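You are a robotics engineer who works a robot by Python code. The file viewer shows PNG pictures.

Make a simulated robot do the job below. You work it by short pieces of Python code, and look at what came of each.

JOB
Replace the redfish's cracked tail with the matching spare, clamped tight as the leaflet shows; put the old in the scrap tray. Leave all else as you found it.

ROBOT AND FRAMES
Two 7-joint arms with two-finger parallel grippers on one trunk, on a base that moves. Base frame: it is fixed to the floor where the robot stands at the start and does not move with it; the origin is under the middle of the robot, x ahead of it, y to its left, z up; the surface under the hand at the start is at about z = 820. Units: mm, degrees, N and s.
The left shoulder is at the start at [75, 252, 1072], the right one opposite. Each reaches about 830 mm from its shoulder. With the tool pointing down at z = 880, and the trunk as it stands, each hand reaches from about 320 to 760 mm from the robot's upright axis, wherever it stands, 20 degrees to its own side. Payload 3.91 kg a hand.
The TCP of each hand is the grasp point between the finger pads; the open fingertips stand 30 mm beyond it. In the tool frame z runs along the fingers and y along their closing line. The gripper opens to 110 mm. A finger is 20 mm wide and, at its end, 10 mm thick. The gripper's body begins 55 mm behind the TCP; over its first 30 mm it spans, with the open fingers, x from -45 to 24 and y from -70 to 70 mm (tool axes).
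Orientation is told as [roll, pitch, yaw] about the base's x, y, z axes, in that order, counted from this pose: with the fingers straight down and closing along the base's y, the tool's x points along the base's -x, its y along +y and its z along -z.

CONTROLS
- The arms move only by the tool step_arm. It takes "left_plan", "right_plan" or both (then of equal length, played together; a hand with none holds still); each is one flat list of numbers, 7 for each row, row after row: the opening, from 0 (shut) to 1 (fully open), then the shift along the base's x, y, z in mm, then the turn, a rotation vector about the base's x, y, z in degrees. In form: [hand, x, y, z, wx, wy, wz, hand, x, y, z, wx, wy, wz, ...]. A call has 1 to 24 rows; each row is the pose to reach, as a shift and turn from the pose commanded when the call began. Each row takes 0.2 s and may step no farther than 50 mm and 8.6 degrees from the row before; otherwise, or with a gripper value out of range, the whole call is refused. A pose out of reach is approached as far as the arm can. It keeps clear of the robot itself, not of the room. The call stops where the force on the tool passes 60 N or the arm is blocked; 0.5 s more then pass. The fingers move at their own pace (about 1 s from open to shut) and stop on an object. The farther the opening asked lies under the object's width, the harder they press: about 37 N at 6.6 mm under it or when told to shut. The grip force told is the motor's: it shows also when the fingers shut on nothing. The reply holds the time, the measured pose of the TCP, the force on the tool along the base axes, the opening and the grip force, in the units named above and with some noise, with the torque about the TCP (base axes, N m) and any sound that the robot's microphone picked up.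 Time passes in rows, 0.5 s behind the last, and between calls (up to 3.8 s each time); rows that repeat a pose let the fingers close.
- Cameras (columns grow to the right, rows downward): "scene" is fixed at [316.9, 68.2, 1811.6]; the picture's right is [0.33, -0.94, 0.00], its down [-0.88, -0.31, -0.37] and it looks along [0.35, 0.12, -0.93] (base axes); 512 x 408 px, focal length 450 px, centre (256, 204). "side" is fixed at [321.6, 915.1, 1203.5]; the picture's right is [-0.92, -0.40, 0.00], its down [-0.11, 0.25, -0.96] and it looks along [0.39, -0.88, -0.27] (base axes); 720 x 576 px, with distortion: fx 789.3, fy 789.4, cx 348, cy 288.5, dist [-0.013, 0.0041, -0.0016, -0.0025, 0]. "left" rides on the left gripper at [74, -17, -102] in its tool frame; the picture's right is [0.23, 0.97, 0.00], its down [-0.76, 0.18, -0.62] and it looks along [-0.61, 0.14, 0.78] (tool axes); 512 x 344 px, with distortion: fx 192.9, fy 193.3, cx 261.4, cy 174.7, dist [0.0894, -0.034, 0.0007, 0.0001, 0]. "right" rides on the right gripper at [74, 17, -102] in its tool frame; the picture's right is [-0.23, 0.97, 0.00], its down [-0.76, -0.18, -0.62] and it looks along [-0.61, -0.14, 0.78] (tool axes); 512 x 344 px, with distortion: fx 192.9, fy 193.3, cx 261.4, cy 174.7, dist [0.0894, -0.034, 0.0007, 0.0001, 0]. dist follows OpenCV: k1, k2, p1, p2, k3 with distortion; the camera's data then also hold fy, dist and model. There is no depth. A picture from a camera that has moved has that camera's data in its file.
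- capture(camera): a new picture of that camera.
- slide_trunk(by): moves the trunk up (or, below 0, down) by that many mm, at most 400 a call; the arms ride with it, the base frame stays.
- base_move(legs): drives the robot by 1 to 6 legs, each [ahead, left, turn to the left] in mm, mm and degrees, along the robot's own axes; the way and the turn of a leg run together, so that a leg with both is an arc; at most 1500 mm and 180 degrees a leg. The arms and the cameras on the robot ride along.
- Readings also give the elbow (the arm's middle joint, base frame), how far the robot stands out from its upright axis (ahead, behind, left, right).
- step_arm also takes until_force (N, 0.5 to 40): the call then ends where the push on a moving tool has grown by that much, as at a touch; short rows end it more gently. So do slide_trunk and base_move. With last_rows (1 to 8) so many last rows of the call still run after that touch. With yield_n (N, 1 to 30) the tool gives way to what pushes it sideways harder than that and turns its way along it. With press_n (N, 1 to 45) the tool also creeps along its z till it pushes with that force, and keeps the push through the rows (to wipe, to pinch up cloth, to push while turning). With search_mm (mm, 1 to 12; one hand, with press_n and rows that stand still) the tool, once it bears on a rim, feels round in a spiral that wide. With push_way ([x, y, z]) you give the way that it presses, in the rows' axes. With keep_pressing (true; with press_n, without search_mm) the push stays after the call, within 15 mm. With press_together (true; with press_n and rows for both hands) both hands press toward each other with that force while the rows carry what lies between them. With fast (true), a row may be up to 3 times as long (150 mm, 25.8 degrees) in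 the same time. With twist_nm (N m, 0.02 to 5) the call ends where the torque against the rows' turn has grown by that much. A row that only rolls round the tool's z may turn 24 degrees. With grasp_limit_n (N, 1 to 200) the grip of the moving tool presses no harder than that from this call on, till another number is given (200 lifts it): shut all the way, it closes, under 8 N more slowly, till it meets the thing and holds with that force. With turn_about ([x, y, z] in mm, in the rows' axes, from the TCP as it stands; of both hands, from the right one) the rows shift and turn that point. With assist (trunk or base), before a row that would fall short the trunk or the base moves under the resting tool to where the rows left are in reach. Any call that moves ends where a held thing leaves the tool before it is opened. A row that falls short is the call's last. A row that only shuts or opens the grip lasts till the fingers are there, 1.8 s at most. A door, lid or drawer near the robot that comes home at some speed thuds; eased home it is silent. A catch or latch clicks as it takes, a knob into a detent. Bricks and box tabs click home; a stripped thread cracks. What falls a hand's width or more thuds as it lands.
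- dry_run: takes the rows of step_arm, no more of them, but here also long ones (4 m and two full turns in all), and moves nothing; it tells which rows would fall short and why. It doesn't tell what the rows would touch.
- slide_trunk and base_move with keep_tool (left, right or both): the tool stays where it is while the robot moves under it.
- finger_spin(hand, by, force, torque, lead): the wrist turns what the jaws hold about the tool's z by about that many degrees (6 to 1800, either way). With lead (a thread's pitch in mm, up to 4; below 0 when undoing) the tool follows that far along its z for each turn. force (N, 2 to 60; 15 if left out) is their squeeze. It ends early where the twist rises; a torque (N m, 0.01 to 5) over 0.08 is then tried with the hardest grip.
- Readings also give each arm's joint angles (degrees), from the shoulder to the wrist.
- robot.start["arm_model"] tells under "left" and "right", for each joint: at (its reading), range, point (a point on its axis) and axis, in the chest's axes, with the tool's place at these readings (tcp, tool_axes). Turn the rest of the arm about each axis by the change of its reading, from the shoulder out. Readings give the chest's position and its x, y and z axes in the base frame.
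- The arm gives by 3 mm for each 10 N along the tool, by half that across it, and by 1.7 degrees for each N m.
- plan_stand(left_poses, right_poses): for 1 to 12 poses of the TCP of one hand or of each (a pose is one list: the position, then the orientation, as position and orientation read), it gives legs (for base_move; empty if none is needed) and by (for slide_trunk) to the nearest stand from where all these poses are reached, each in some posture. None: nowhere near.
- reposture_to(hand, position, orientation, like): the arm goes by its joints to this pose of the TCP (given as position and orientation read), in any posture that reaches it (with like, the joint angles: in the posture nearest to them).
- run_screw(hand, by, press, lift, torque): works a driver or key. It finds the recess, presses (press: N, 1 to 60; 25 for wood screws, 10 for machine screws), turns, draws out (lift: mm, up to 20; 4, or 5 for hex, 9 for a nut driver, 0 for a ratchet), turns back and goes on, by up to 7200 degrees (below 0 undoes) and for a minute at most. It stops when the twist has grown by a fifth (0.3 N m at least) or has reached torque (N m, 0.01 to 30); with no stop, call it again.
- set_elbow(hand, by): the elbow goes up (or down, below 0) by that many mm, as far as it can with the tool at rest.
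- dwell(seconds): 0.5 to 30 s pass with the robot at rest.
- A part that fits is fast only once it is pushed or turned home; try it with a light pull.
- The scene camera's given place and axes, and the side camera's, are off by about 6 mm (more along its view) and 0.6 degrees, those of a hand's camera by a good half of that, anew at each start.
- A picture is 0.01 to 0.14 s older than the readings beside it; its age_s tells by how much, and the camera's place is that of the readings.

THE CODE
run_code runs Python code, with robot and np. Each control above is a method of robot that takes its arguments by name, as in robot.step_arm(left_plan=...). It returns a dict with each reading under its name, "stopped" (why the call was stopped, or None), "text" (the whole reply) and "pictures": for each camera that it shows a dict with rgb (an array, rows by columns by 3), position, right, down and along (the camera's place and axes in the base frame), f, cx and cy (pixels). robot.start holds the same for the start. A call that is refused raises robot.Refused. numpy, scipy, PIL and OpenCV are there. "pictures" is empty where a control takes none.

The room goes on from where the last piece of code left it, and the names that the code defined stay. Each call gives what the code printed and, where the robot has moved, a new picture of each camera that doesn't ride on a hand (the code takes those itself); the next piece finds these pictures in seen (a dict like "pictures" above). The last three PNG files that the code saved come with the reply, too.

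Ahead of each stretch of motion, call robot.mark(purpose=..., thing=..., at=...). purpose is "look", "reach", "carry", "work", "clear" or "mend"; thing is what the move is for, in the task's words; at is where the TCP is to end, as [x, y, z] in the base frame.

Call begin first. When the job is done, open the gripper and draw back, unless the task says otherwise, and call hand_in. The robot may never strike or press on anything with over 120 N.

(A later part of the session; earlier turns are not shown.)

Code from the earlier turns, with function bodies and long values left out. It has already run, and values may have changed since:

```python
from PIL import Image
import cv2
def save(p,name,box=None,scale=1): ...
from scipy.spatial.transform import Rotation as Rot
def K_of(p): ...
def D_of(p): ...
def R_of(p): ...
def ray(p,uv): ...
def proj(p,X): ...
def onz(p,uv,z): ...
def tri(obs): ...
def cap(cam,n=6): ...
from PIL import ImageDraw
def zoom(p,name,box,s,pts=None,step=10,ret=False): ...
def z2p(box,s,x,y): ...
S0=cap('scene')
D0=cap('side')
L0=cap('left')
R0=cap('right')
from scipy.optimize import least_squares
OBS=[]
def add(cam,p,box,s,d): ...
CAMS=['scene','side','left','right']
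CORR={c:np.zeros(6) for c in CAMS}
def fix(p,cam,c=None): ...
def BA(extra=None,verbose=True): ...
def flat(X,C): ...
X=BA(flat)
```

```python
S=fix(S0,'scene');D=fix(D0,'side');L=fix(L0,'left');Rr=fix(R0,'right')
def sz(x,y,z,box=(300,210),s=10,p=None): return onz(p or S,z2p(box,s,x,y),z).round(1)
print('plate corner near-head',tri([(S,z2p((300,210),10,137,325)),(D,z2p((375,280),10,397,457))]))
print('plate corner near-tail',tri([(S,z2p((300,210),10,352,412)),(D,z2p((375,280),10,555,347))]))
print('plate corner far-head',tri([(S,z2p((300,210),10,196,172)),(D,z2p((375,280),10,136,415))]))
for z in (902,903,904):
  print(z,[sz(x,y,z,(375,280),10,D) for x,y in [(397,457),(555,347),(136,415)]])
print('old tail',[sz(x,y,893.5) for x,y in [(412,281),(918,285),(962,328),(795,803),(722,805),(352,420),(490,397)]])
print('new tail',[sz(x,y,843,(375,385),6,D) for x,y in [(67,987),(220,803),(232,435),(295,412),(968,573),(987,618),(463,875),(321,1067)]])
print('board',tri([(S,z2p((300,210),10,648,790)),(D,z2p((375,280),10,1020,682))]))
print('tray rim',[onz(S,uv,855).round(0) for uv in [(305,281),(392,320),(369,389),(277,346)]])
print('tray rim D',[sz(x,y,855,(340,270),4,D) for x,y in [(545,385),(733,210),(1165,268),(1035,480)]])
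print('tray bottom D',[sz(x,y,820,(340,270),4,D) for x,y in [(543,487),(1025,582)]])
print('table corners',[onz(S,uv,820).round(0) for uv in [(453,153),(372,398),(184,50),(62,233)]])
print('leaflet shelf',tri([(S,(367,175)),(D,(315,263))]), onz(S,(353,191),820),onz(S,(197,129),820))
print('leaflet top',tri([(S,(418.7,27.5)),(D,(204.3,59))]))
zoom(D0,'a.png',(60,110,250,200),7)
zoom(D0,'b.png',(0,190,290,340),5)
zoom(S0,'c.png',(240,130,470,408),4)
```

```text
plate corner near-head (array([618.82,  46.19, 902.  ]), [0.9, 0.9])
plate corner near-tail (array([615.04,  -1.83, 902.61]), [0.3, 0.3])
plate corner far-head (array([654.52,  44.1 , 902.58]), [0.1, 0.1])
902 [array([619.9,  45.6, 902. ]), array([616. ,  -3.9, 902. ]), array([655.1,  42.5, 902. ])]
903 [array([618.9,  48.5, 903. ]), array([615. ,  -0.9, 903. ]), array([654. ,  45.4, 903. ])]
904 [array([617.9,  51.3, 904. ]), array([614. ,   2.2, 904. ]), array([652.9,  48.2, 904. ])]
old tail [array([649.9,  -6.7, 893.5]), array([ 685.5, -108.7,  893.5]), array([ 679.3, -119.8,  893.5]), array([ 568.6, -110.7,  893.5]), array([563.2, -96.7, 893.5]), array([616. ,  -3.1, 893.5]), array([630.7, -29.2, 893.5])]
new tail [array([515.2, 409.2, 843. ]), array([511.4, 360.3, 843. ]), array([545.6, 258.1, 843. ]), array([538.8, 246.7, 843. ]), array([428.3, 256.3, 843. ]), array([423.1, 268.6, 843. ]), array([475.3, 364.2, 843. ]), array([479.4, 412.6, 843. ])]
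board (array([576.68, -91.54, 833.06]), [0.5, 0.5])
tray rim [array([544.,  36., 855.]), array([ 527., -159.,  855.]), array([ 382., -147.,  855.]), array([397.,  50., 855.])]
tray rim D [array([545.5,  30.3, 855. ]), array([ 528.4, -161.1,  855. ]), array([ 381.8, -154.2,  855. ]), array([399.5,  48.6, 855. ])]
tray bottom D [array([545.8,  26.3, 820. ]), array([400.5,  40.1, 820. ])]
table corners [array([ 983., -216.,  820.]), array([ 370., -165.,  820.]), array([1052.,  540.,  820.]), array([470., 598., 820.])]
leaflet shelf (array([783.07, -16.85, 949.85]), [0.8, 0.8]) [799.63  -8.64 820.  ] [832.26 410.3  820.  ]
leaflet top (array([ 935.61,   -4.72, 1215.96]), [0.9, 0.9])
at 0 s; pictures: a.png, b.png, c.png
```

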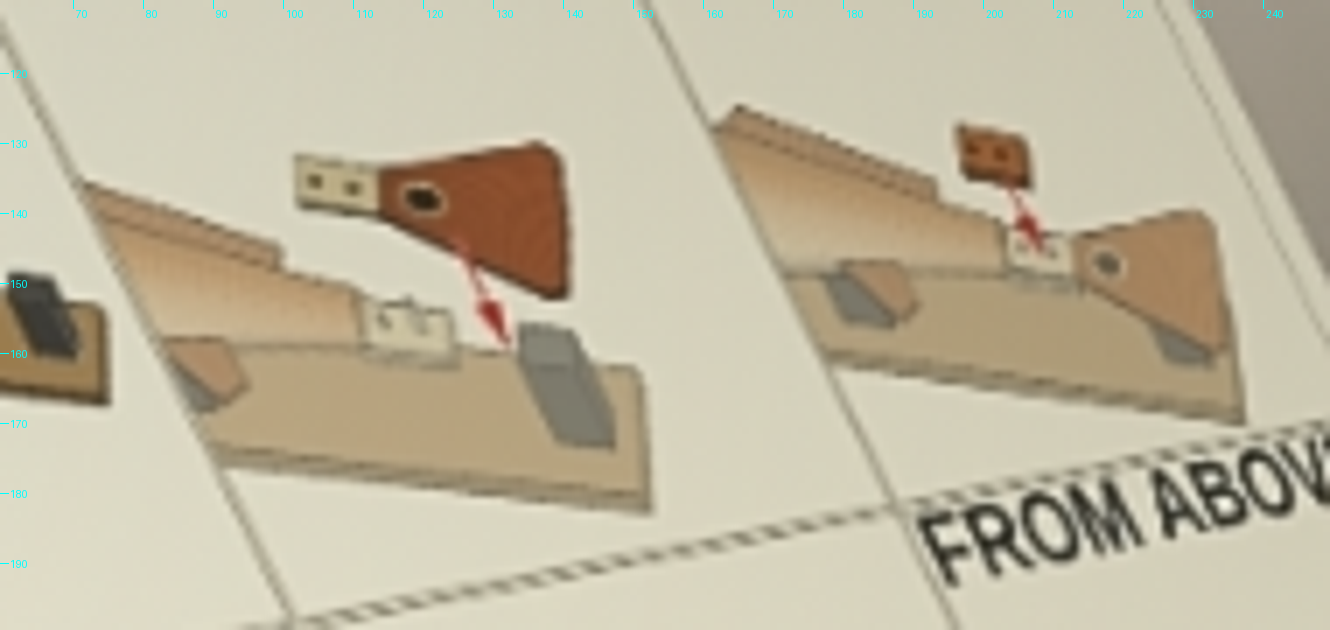

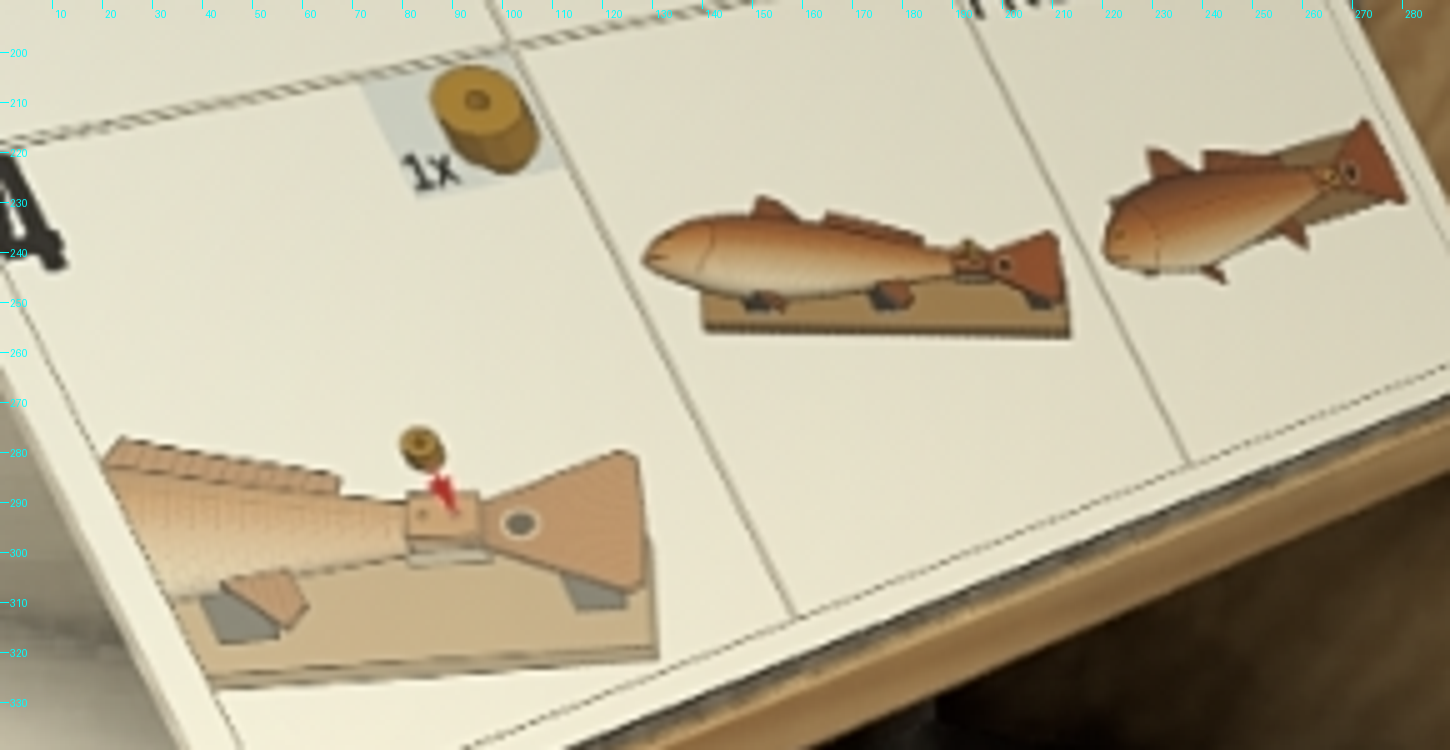

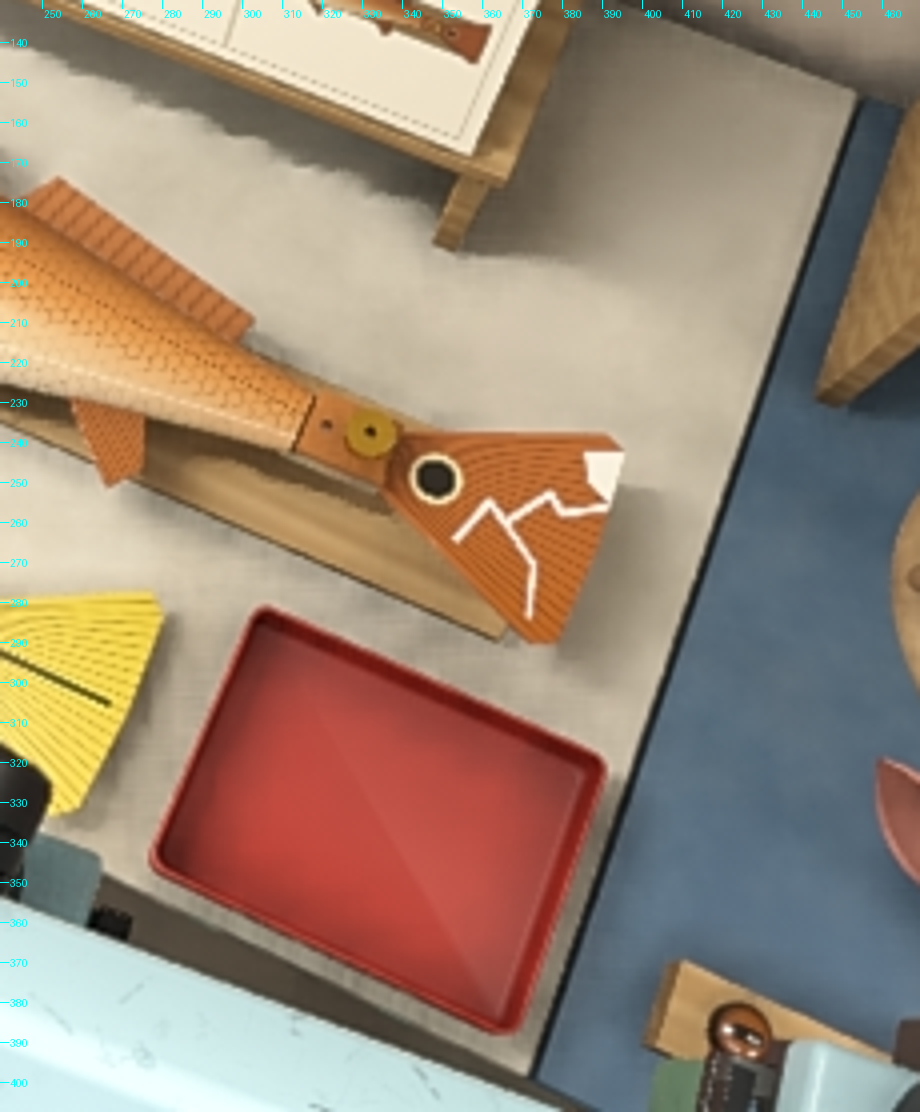

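```python
zoom(D0,'a.png',(410,110,620,330),5)
zoom(S0,'b.png',(430,200,512,408),5)
def st():
    r=robot.capture(camera='scene'); return r
r=st(); print(r.keys())
print(robot.dry_run(right_plan=[0.5,263,235,-60,0,0,40, 0.5,263,235,-136,0,0,40]))
print(robot.dry_run(left_plan=[0.5,291,-103,-100,0,0,-94.8, 0.5,291,-103,-180,0,0,-94.8, .5,125,-130,-150,0,0,-94.8,.5,125,-130,-245,0,0,-94.8,.5,125,-130,-150,0,0,-94.8,.5,152,262,-150,0,0,-94.8,.5,152,262,-235,0,0,-94.8]))
```

```text
dict_keys(['stopped', 'text', 'taken', 'pictures'])
{'stopped': None, 'text': 'right hand would fall short: row 1, 2 (row 1: joint 7 at its end (1 is at the shoulder); short by 11.0 mm and 1.0 degrees; another posture of the arm reaches the last pose; with assist the robot looks for a place from which the rows are in reach)', 'right hand would fall short': 'row 1, 2 (row 1: joint 7 at its end (1 is at the shoulder); short by 11.0 mm and 1.0 degrees; another posture of the arm reaches the last pose; with assist the robot looks for a place from which the rows are in reach)', 'pictures': {}}
{'stopped': None, 'text': 'every row is in reach', 'every row is in reach': '', 'pictures': {}}
at 0 s; pictures: scene, side, a.png, b.png
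```

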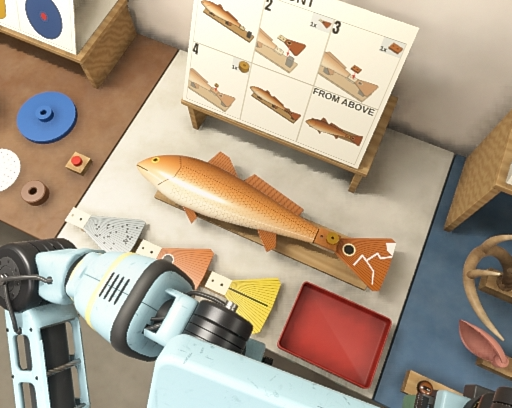

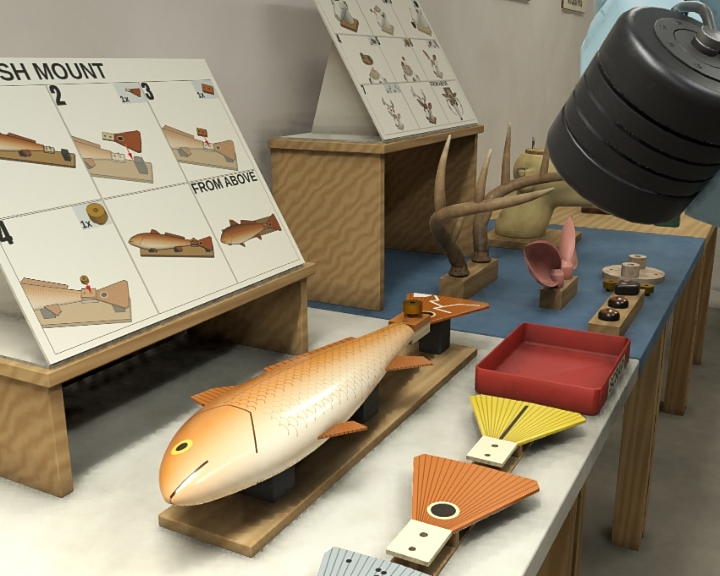

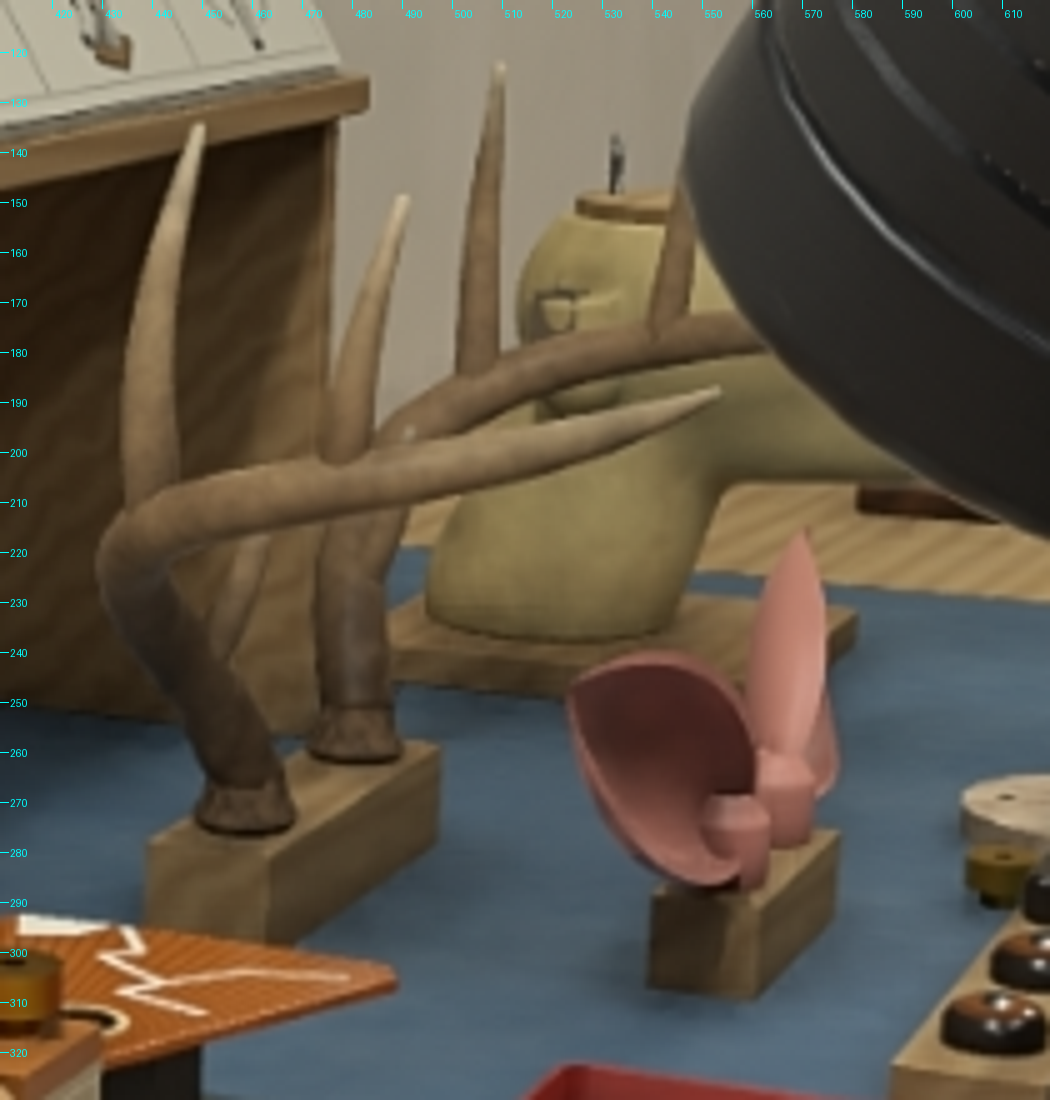

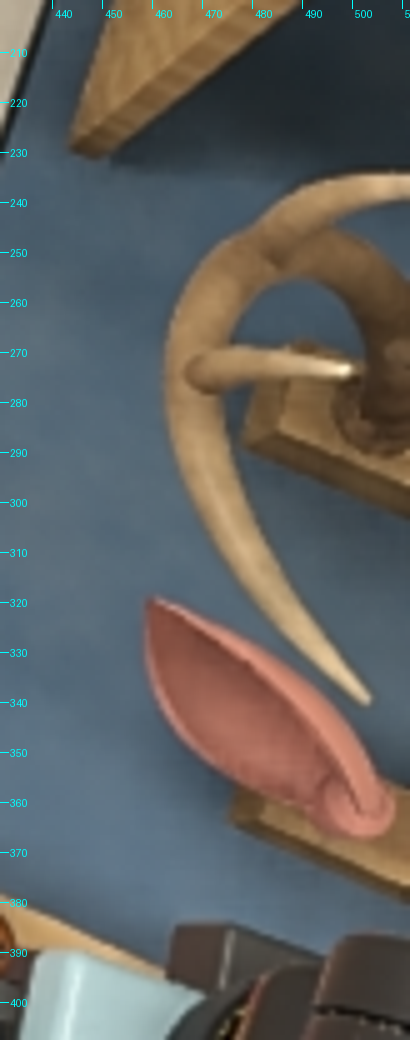

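```python
print('antler tip',tri([(S,z2p((430,200),5,368,700)),(D,z2p((410,110),5,718,390))]))
print('antler tine',tri([(S,z2p((430,200),5,348,370)),(D,z2p((410,110),5,403,197))]))
print('antler tine base',tri([(S,z2p((430,200),5,200,372)),(D,z2p((410,110),5,345,462))]))
print('ear tip',tri([(S,z2p((430,200),5,150,598)),(D,z2p((410,110),5,568,695))]))
RT0=np.diag([-1.,1,-1])
def Rori(o): return Rot.from_euler('xyz',o,degrees=True)
STATE=dict(robot.start); LOG=[]
def upd(r,show=True):
    STATE.update({k:v for k,v in r.items() if k!='pictures'}); LOG.append(r['text'])
    if show: print(r['text'])
    return r
def brief(r,h):
    print('t',r.get('time'),'stop:',r['stopped'],'| pos',r[h+'_position'],'ori',r[h+'_orientation'],'F',r[h+'_contact_force'],'M',r[h+'_moment'],'w',r[h+'_gripper_width'],'g',r[h+'_grip_force'])
    std=set(robot.start.keys())
    ex={k:v for k,v in r.items() if k not in std}
    if ex: print('   ',ex)
OPEN={'left':1.,'right':1.}
from scipy.interpolate import PchipInterpolator, CubicSpline
def mkrows(h,wps,ori=None,op=None,n=None,vmax=40,wmax=8.0,opspan=(0,1),rotspan=(0,1),hold=0,smooth=True):
    p0=np.array(STATE[h+'_position'],float); R0=Rori(STATE[h+'_orientation'])
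    pts=np.array([p0]+[np.array(w,float) for w in wps])
    seg=np.maximum(np.linalg.norm(np.diff(pts,axis=0),axis=1),1e-3); Ltot=seg.sum()
    w=seg**.75; u=np.r_[0,np.cumsum(w)]/w.sum()
    f=PchipInterpolator(u,pts)
    rv=np.zeros(3) if ori is None else np.degrees((Rori(ori)*R0.inv()).as_rotvec())
    o0=OPEN[h]; o1=o0 if op is None else op
    def ease(t,a=.25):
        t=np.clip(t,0,1); v=1/(1-a)
        return np.where(t<a,v*t*t/(2*a),np.where(t>1-a,1-v*(1-t)**2/(2*a),v*(t-a/2))) if smooth else t
    for N in ([n] if n else range(2,25)):
        t=np.arange(N+1)/N; s=ease(t); Pp=f(s)-p0
        Wv=np.outer(ease((t-rotspan[0])/(rotspan[1]-rotspan[0]),.15),rv)
        if np.linalg.norm(np.diff(Pp,axis=0),axis=1).max()<=vmax and np.linalg.norm(np.diff(Wv,axis=0),axis=1).max()<=wmax: break
    O=o0+(o1-o0)*np.clip((t-opspan[0])/(opspan[1]-opspan[0]),0,1)
    rows=np.c_[O,Pp,Wv][1:]
    if hold: rows=np.r_[rows,np.repeat(rows[-1:],hold,0)]
    return rows
def run(h,rows,**kw):
    rows=np.array(rows,float)
    r=robot.step_arm(**{h+'_plan':[float(x) for x in rows.ravel()]},**kw); OPEN[h]=float(rows[-1,0]); upd(r,False); brief(r,h); return r
def go(h,wps,ori=None,op=None,kw={},**k): return run(h,mkrows(h,wps,ori,op,**k),**kw)
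def dry(h,rows): print(robot.dry_run(**{h+'_plan':[float(x) for x in np.array(rows).ravel()]})['text'])
rows=mkrows('right',[[480,-100,1050],[634.5,12.7,985]],[0,0,-90],.45); print(rows); dry('right',rows)
for yw in (-180,-150,0,10,20):
    print(yw); dry('right',[[.45,263,235,-90,0,0,-90],[.45,263,235,-136,0,0,-90],[.45,263,235,-136,0,0,yw]])
```

```text
antler tip (array([ 520.85, -301.31, 1027.25]), [0.2, 0.2])
antler tine (array([ 608.18, -252.29, 1086.47]), [0.1, 0.1])
antler tine base (array([ 619.29, -235.73, 1009.66]), [0.8, 0.8])
ear tip (array([ 553.17, -259.32,  938.97]), [0.2, 0.2])
[[  0.96   2.88   3.94  -0.33  -0.     0.    -1.8 ]
 [  0.92  11.63  15.65  -1.52  -0.01   0.01  -7.2 ]
 [  0.88  26.63  34.81  -4.11  -0.01   0.01 -14.75]
 [  0.84  47.65  59.88  -8.63  -0.02   0.02 -22.31]
 [  0.8   70.36  84.85 -14.35  -0.03   0.03 -29.87]
 [  0.76  93.98 108.64 -20.84  -0.03   0.03 -37.44]
 [  0.72 118.49 131.2  -27.98  -0.04   0.04 -45.  ]
 [  0.69 143.99 152.92 -36.69  -0.05   0.05 -52.56]
 [  0.65 170.51 173.83 -47.09  -0.05   0.05 -60.13]
 [  0.61 198.02 193.87 -58.97  -0.06   0.06 -67.69]
 [  0.57 225.46 212.28 -71.64  -0.07   0.07 -75.25]
 [  0.53 246.35 225.29 -81.7   -0.07   0.07 -82.8 ]
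 [  0.49 259.11 232.83 -87.97  -0.08   0.08 -88.2 ]
 [  0.45 263.4  235.3  -90.1   -0.08   0.08 -90.  ]]
every row is in reach
-180
every row is in reach
-150
every row is in reach
0
every row is in reach
10
every row is in reach
20
every row is in reach
at 0 s; pictures: scene, side
```

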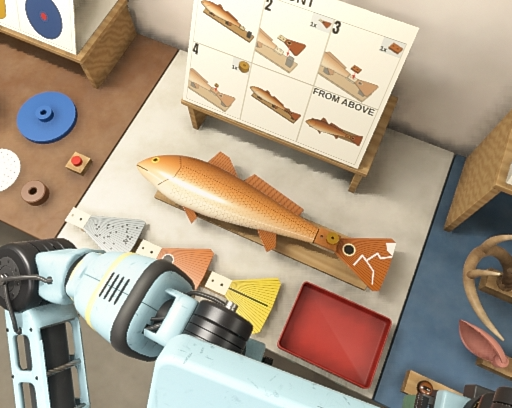

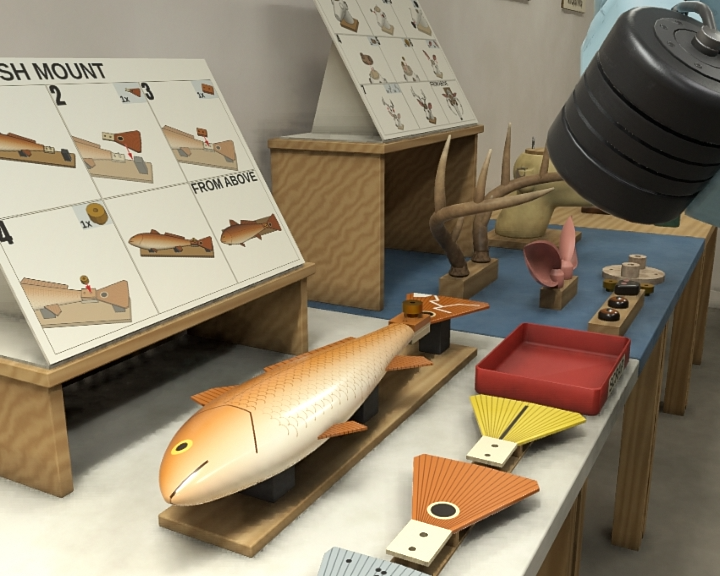

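```python
robot.mark(purpose='reach',thing='thumb nut',at=[634.5,12.7,939])
r=go('right',[[480,-105,1055],[595,-10,1008]],[0,0,-55],.6)
print(r['text'])
R1=cap('right'); zoom(R1,'a.png',(100,0,420,260),4)
```

```text
t 2.6 stop: None | pos [595.0, -9.9, 1009.1] ori [-0.3, 0.2, -55.4] F [-0.4, 0.1, -0.5] M [-0.02, 0.01, 0.02] w 66.6 g 0.1
    {"right joints allow a turn about the tool's z of": [250.0, -100.0]}
time: 2.6
left_position: [343.9, 125.7, 1099.9]
left_orientation: [0.1, 0.0, -0.1]
left_contact_force: [0.3, -0.4, 0.1]
left_moment: [0.01, 0.0, -0.02]
left_gripper_width: 109.7
left_grip_force: 0.1
left_joint angles: [139.9, 33.4, -66.7, 121.2, 121.9, -108.7, 96.4]
left_elbow: [349.5, 412.8, 1177.2]
right_position: [595.0, -9.9, 1009.1]
right_orientation: [-0.3, 0.2, -55.4]
right_contact_force: [-0.4, 0.1, -0.5]
right_moment: [-0.02, 0.01, 0.02]
right_gripper_width: 66.6
right_grip_force: 0.1
right_joint angles: [136.3, 3.6, -92.2, 58.3, -76.6, 97.0, -69.5]
right_elbow: [401.3, -243.4, 1155.4]
right joints allow a turn about the tool's z of: [250.0, -100.0]
trunk travel left (down, up): [-335.0, 179.0]
robot x, y, heading: [-0.6, -0.7, 0.1]
stands out: [656.0, 309.0, 485.0, 315.0]
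chest position: [59.2, -0.4, 1082.9]
chest axes: [[0.8515, -0.0001, -0.5243], [0.0, 1.0, -0.0001], [0.5243, 0.0, 0.8515]]
at 3 s; pictures: scene, side, a.png
```

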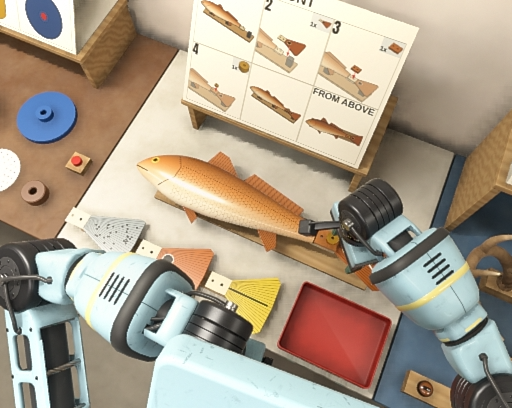

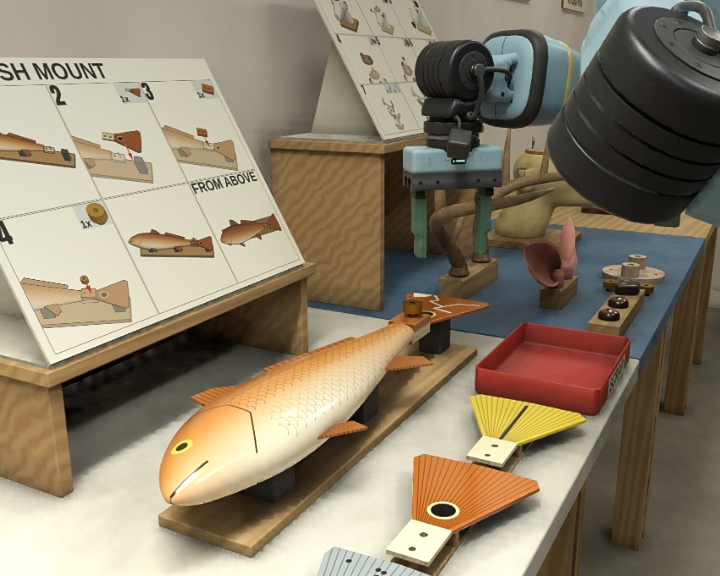

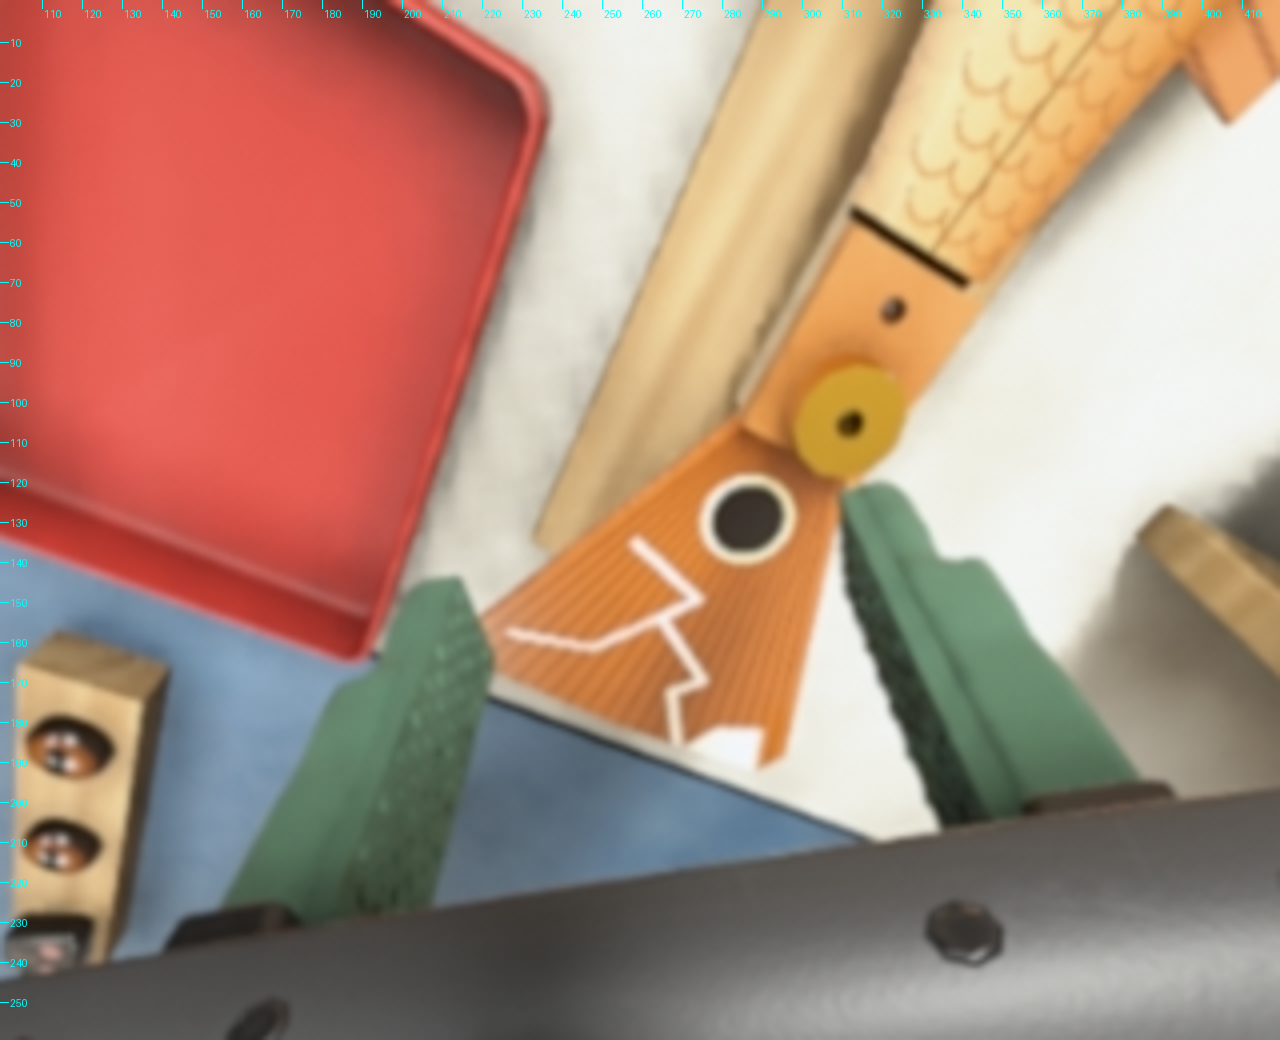

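```python
def tool(h,state=None):
    s=state or STATE
    return np.array(s[h+'_position'],float),Rori(s[h+'_orientation']).as_matrix()@RT0
def tips(h,state=None):
    s=state or STATE; p,R=tool(h,s); w=s[h+'_gripper_width']/2
    return np.array([p+R@np.array([x,y,30]) for x in(-10,10) for y in (-w-10,-w,w,w+10)])
ST1=dict(STATE); D1=cap('side')
zoom(R1,'a.png',(215,55,350,195),8,proj(fix(R1,'right'),[X[k] for k in ['nut','ph','c1','c2','cj','cp','ce','cp2','cb']]+list(tips('right'))))
zoom(D1,'b.png',(395,160,515,270),9,proj(fix(D1,'side'),tips('right')))
zoom(R1,'c.png',(170,100,360,220),6,proj(R1,tips('right')))
```

```text
at 3 s; pictures: a.png, b.png, c.png
```

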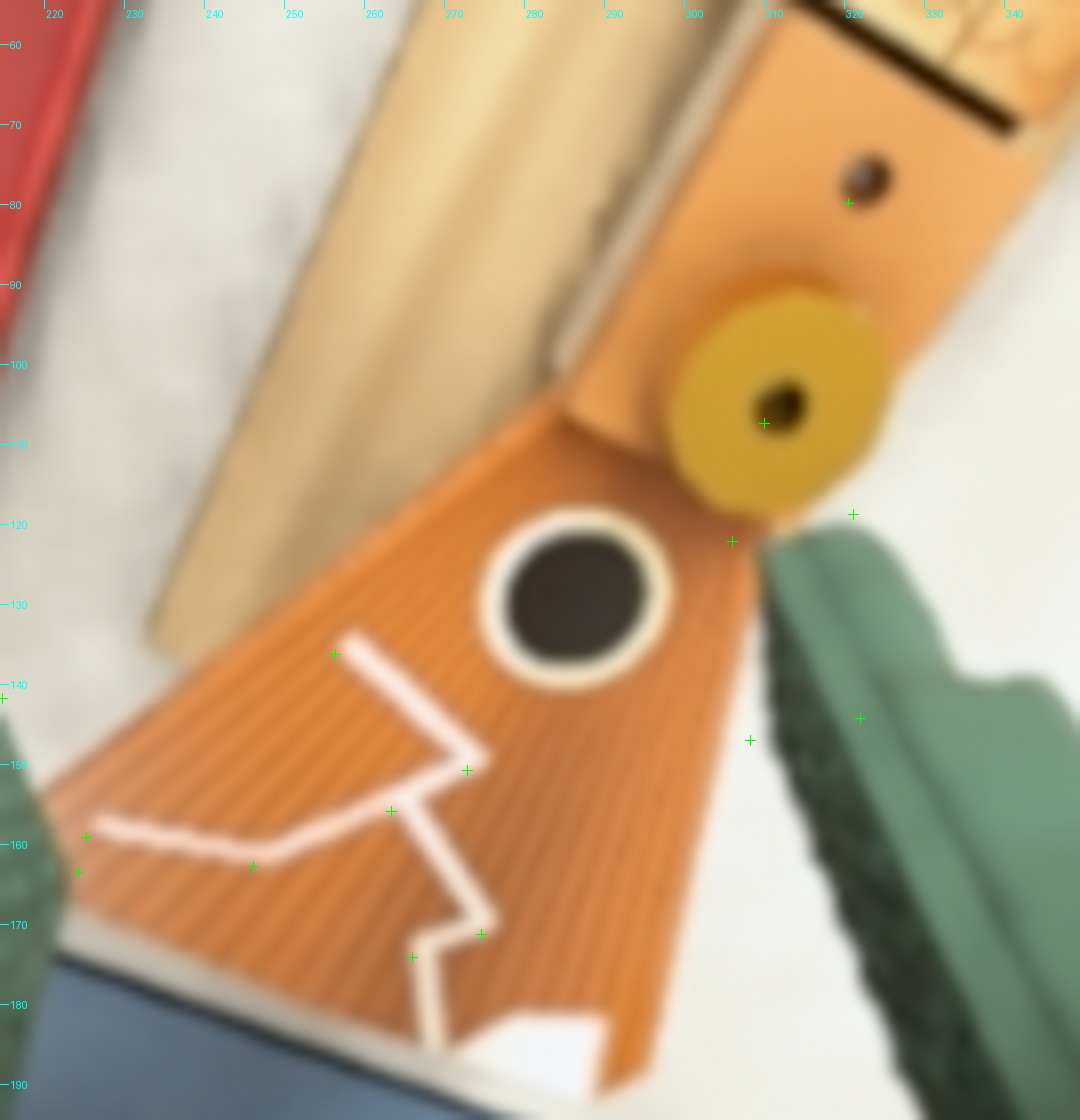

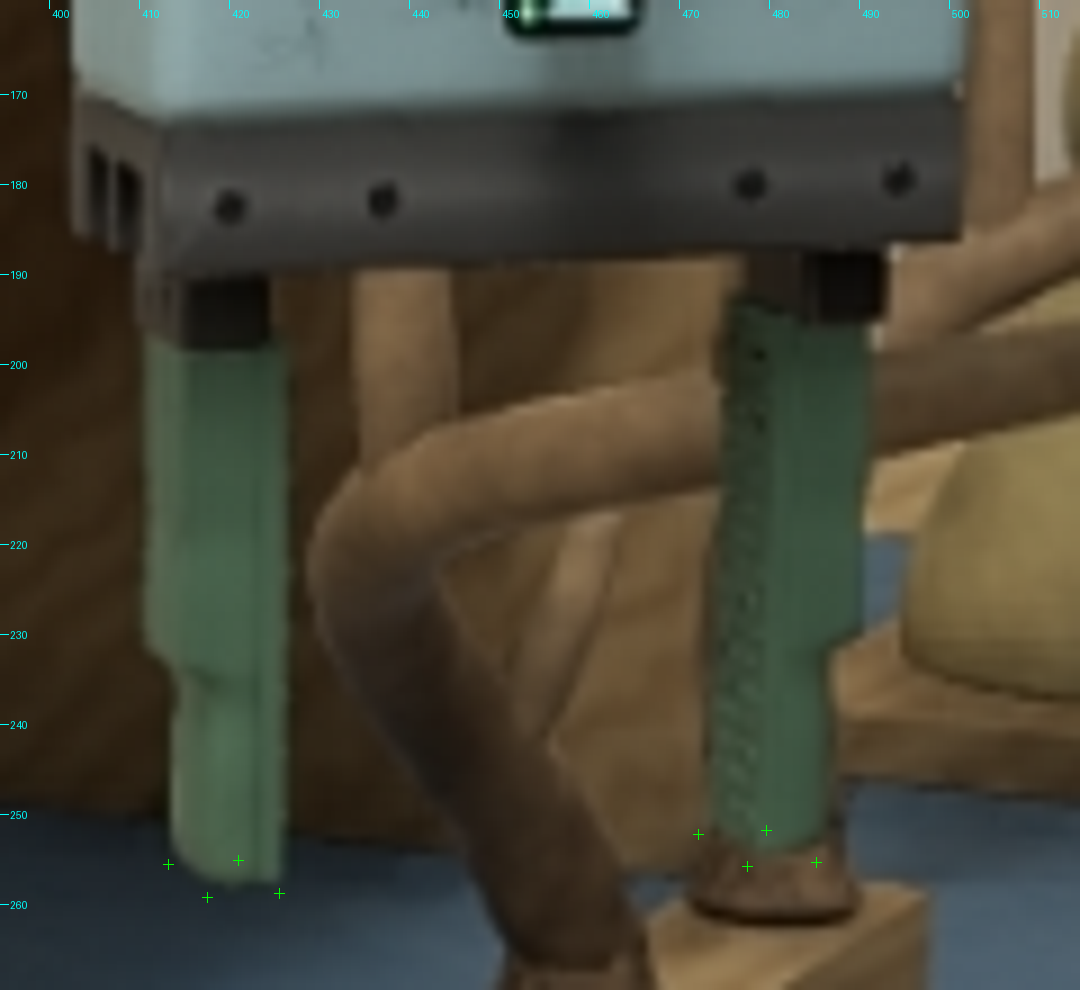

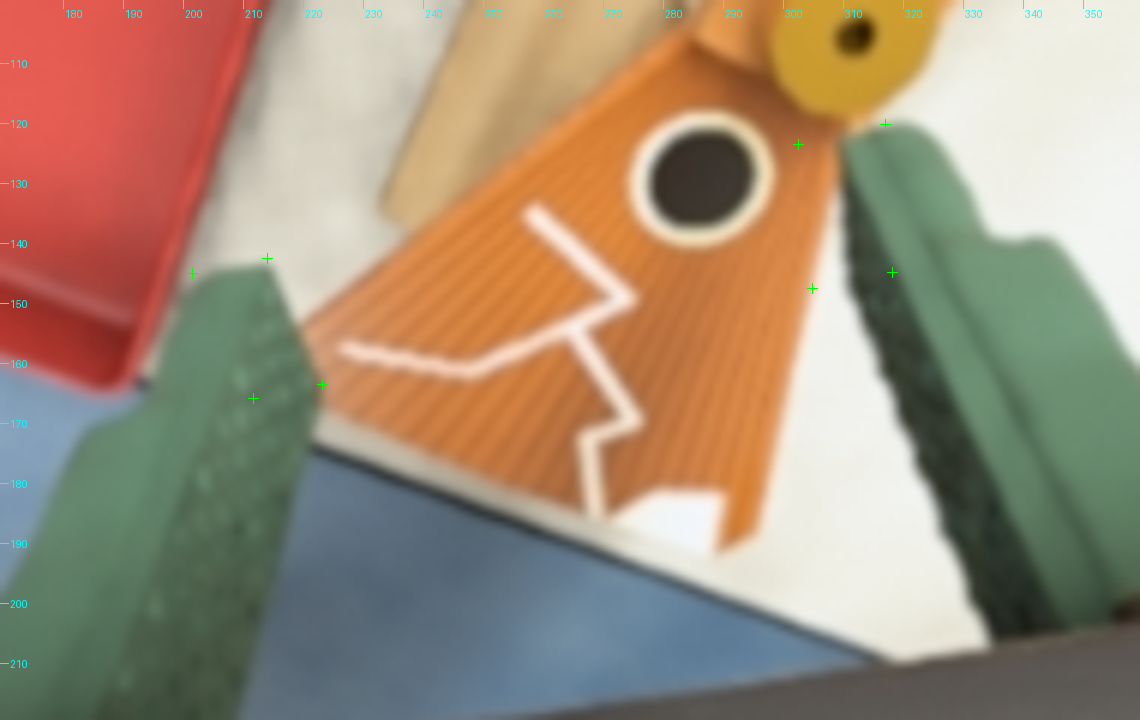

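```python
add('right',R1,(215,55),8,dict(nut=(780,407),ph=(867,181),c1=(93,822),c2=(262,857),cj=(402,799),cp=(480,758),ce=(346,640),cp2=(490,921),cb=(423,945),eye=(575,598)))
add('scene',S0,(300,210),10,dict(eye=(490,397)))
KN=[]
def addk(cam,p,h,state,box,s,lst):
    P0,R=tool(h,state); w=state[h+'_gripper_width']/2
    for (sx,sy),(x,y) in lst: KN.append((cam,p,P0+R@np.array([sx*9.5,sy*w,29.5]),z2p(box,s,x,y)))
addk('right',R1,'right',ST1,(170,100),6,[((1,-1),(270,264)),((-1,-1),(324,385)),((1,1),(838,138)),((-1,1),(845,280))])
addk('right',R0,'right',robot.start,(290,30),6,[((1,1),(321,515)),((-1,1),(317,665))])
addk('right',R0,'right',robot.start,(0,0),2.5,[((1,-1),(467,376)),((-1,-1),(493,421))])
addk('left',L0,'left',robot.start,(215,100),6,[((1,1),(682,297)),((-1,1),(622,410))])
addk('left',L0,'left',robot.start,(0,0),2.5,[((1,-1),(451,296)),((-1,-1),(453,355))])
addk('side',D1,'right',ST1,(395,160),9,[((1,1),(283,881)),((1,-1),(752,852)),((-1,-1),(705,822))])
def extra(X,C):
    r=flat(X,C)
    for cam,p,Xk,uv in KN: r+=list((proj(fix(p,cam,C[cam]),Xk)[0]-uv)/0.7)
    return r
X=BA(extra)
for cam,p,Xk,uv in KN: print(cam,(proj(fix(p,cam),Xk)[0]-uv).round(1))
```

```text
cost 40.70499543834763 202
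{'scene': array([ 0.75,  0.12,  1.46, -0.02,  0.12,  0.36]), 'side': array([ 2.53, -3.02,  1.07,  0.28,  0.44, -0.49]), 'left': array([ 4.16, -0.15,  2.93, -0.02, -0.16, -0.26]), 'right': array([-2.16, -1.46,  7.44,  0.16, -0.21,  0.09])}
c1 [576.7 -92.  891.1] [0.4 0.6 0.7]
c2 [604.3 -87.5 891.2] [0.4 0.5 0.7]
cb [636.3 -94.9 891.2] [0.5 0.7 0.7]
ce [603.1 -45.6 891.3] [0.4 0.5 0.7]
cj [621.6 -68.5 891.2] [0.4 0.5 0.7]
cp [630.2 -56.9 891. ] [0.4 0.5 0.7]
cp2 [645.2 -85.8 891.3] [0.4 0.7 0.7]
eye [632.6 -27.5 889.6] [1.  1.1 3.1]
nut [635.4  14.2 918.8] [0.4 0.4 0.8]
o1 [497.  401.6 840.9] [1.2 1.3 1. ]
o2 [495.1 379.5 840.9] [1.1 1.3 1. ]
oa [515.7 410.1 840.7] [1.2 1.3 1. ]
ob [511.8 361.6 840.9] [1.1 1.2 1. ]
oe [491.5 338.4 840.8] [1.  1.2 1. ]
ph [637.6  35.9 900.8] [0.4 0.4 0.8]
y1 [481.7 227.3 841. ] [0.8 0.9 0.9]
y2 [480.  205.3 840.9] [0.8 0.9 0.9]
ya [500.6 236.4 840.8] [0.8 1.  0.9]
yb [496.7 187.6 841. ] [0.8 1.  0.9]
yc [460.4 190.8 840.9] [0.8 1.  1. ]
yd [464.4 239.8 840.6] [0.8 1.1 1. ]
ye [470.4  97.7 840.9] [0.6 0.8 0.9]
ys [478.6 188.5 840.9] [0.7 0.9 0.9]
right [-0.6 -0.4]
right [-0.3  0.5]
right [-1.5  0.8]
right [-0.8  1.4]
right [ 0.4 -1.1]
right [-0.1 -0.6]
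right [ 1.7 -2.6]
right [ 2.4 -0.3]
left [-0.1  0.1]
left [-0.3  0.6]
left [ 0.2 -0.6]
left [0.3 0.1]
side [ 0.6 -0.7]
side [ 0.4 -0.6]
side [ 0.5 -0.6]
at 3 s; pictures: none, as the robot has not moved
```

```python
r=go('right',[[627,9,985],[635.4,14.2,962]],[0,0,-94.8],.38,vmax=22)
R2=cap('right'); ST2=dict(STATE); D2=cap('side')
zoom(R2,'a.png',(170,70,350,215),7,proj(fix(R2,'right'),[X[k] for k in ['nut','ph','c1','c2','cj','cp','ce','cp2','cb']]+list(tips('right'))))
zoom(D2,'b.png',(370,240,490,350),9,proj(fix(D2,'side'),tips('right')))
print(r['text'])
```

```text
t 4.3 stop: None | pos [634.5, 13.9, 959.4] ori [0.2, -0.2, -94.7] F [-0.8, 0.3, -0.4] M [-0.02, -0.01, -0.02] w 41.6 g 0.0
    {"right joints allow a turn about the tool's z of": [210.0, -130.0]}
time: 4.3
left_position: [344.0, 125.8, 1099.9]
left_orientation: [0.1, 0.0, -0.1]
left_contact_force: [0.4, 0.4, 0.3]
left_moment: [0.03, 0.01, -0.02]
left_gripper_width: 109.7
left_grip_force: 0.1
left_joint angles: [139.9, 33.4, -66.7, 121.2, 121.9, -108.7, 96.4]
left_elbow: [349.5, 412.8, 1177.2]
right_position: [634.5, 13.9, 959.4]
right_orientation: [0.2, -0.2, -94.7]
right_contact_force: [-0.8, 0.3, -0.4]
right_moment: [-0.02, -0.01, -0.02]
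right_gripper_width: 41.6
right_grip_force: 0.0
right_joint angles: [131.5, -7.1, -95.9, 38.0, -78.6, 93.4, -40.4]
right_elbow: [398.8, -179.3, 1126.4]
right joints allow a turn about the tool's z of: [210.0, -130.0]
trunk travel left (down, up): [-335.0, 179.0]
robot x, y, heading: [-0.6, -0.7, 0.1]
stands out: [693.0, 309.0, 485.0, 313.0]
chest position: [59.2, -0.3, 1082.9]
chest axes: [[0.8515, -0.0001, -0.5243], [0.0, 1.0, -0.0001], [0.5243, 0.0001, 0.8515]]
at 4 s; pictures: scene, side, a.png, b.png
```

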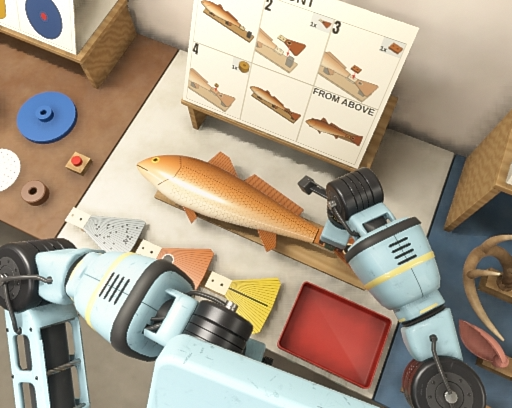

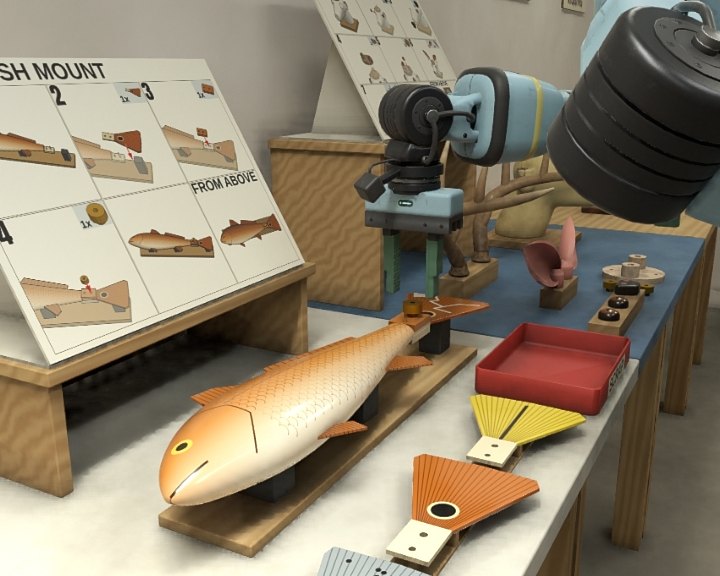

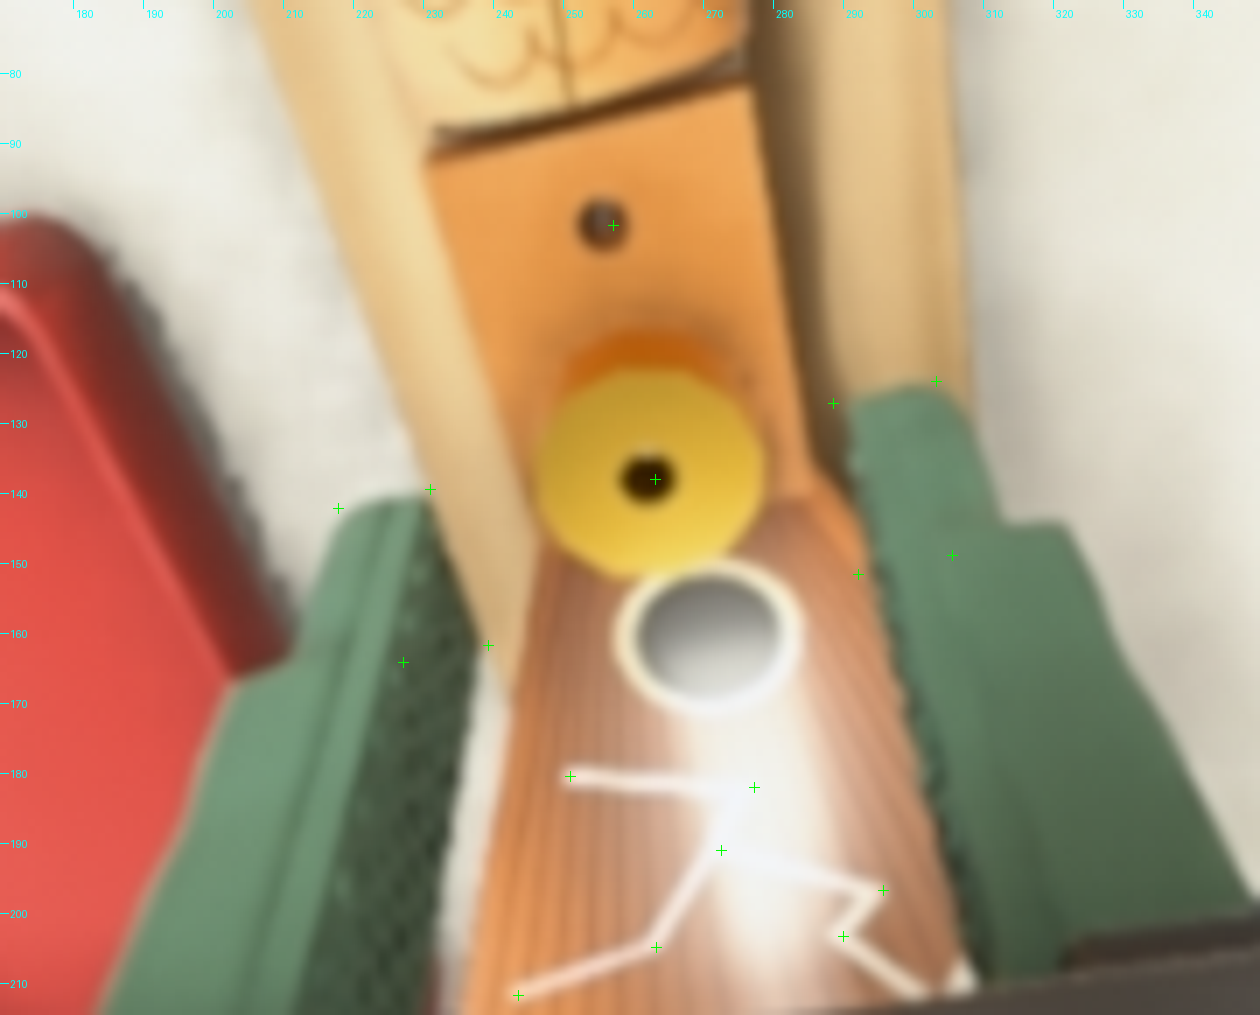

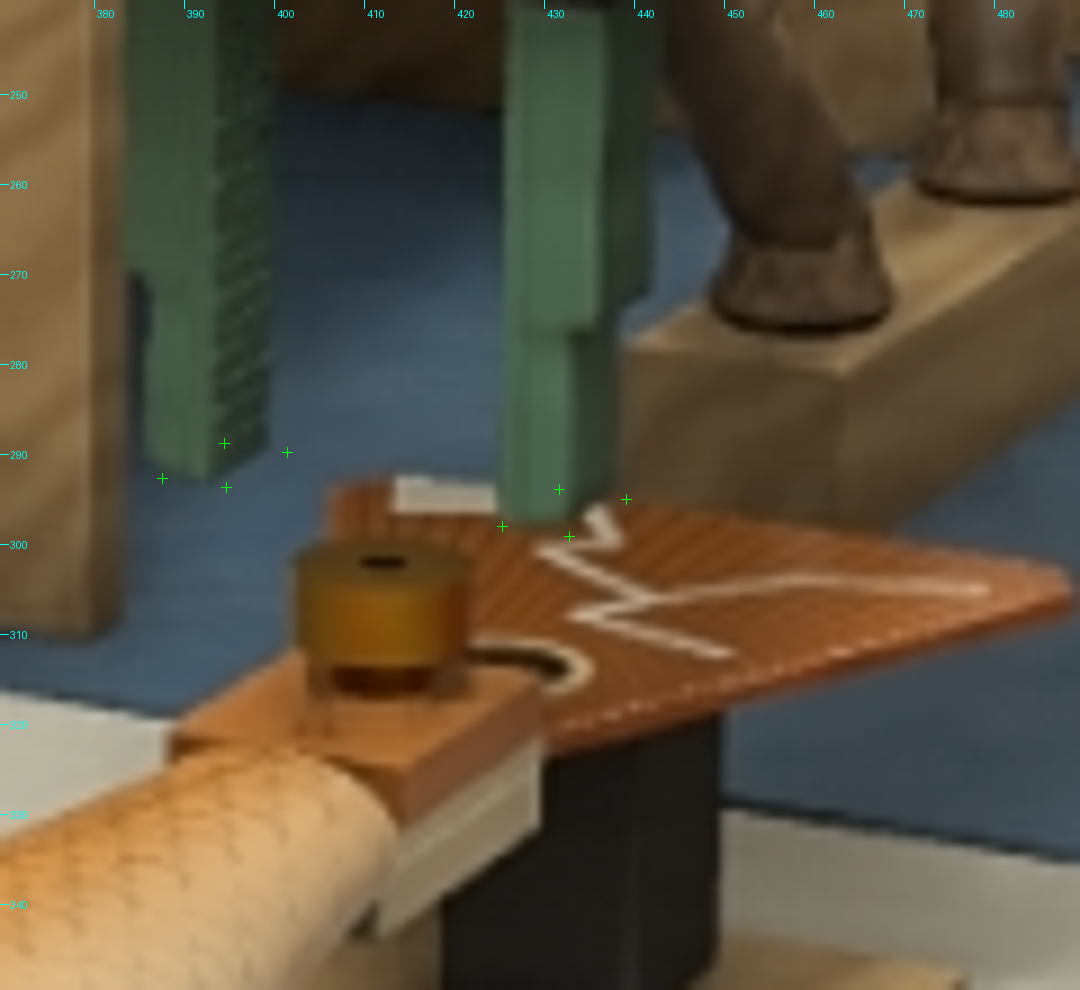

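```python
MOUNT={}
for h in ('left','right'):
    p0,R=tool(h,robot.start); pic=robot.start['pictures'][h]
    MOUNT[h]=(R.T@(pic['position']-p0), R_of(pic)@R)
    print(h,MOUNT[h])
def tool_from(pic,h):
    R=R_of(pic).T@MOUNT[h][1]; return pic['position']-R@MOUNT[h][0],R
def pose_from(pic,h):
    p,R=tool_from(pic,h); return p,Rot.from_matrix(R@RT0).as_euler('xyz',degrees=True)
for pic,s in ((R0,robot.start),(R1,ST1),(R2,ST2)): print(pose_from(pic,'right'),s['right_position'],s['right_orientation'])
print([robot.capture(camera='right')['pictures']['right']['position'] for i in range(3)])
```

```text
left (array([  74.47,  -17.55, -102.43]), array([[ 0.23,  0.97,  0.  ],
       [-0.76,  0.18, -0.62],
       [-0.61,  0.14,  0.78]]))
right (array([  72.7 ,   16.98, -101.67]), array([[-0.23,  0.97,  0.  ],
       [-0.76, -0.18, -0.62],
       [-0.61, -0.14,  0.78]]))
(array([ 371.1, -222.6, 1075.1]), array([ 0.1,  0. , -0. ])) [371.1, -222.6, 1075.1] [0.1, 0.0, 0.0]
(array([ 596.07,   -9.16, 1007.37]), array([ -0.26,   0.19, -55.37])) [595.0, -9.9, 1009.1] [-0.3, 0.2, -55.4]
(array([636.04,  14.91, 959.02]), array([  0.26,  -0.06, -94.73])) [634.5, 13.9, 959.4] [0.2, -0.2, -94.7]
[array([ 658.5,   86.1, 1060.7]), array([ 658.5,   86.1, 1060.7]), array([ 658.5,   86.1, 1060.7])]
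at 4 s; pictures: none, as the robot has not moved
```

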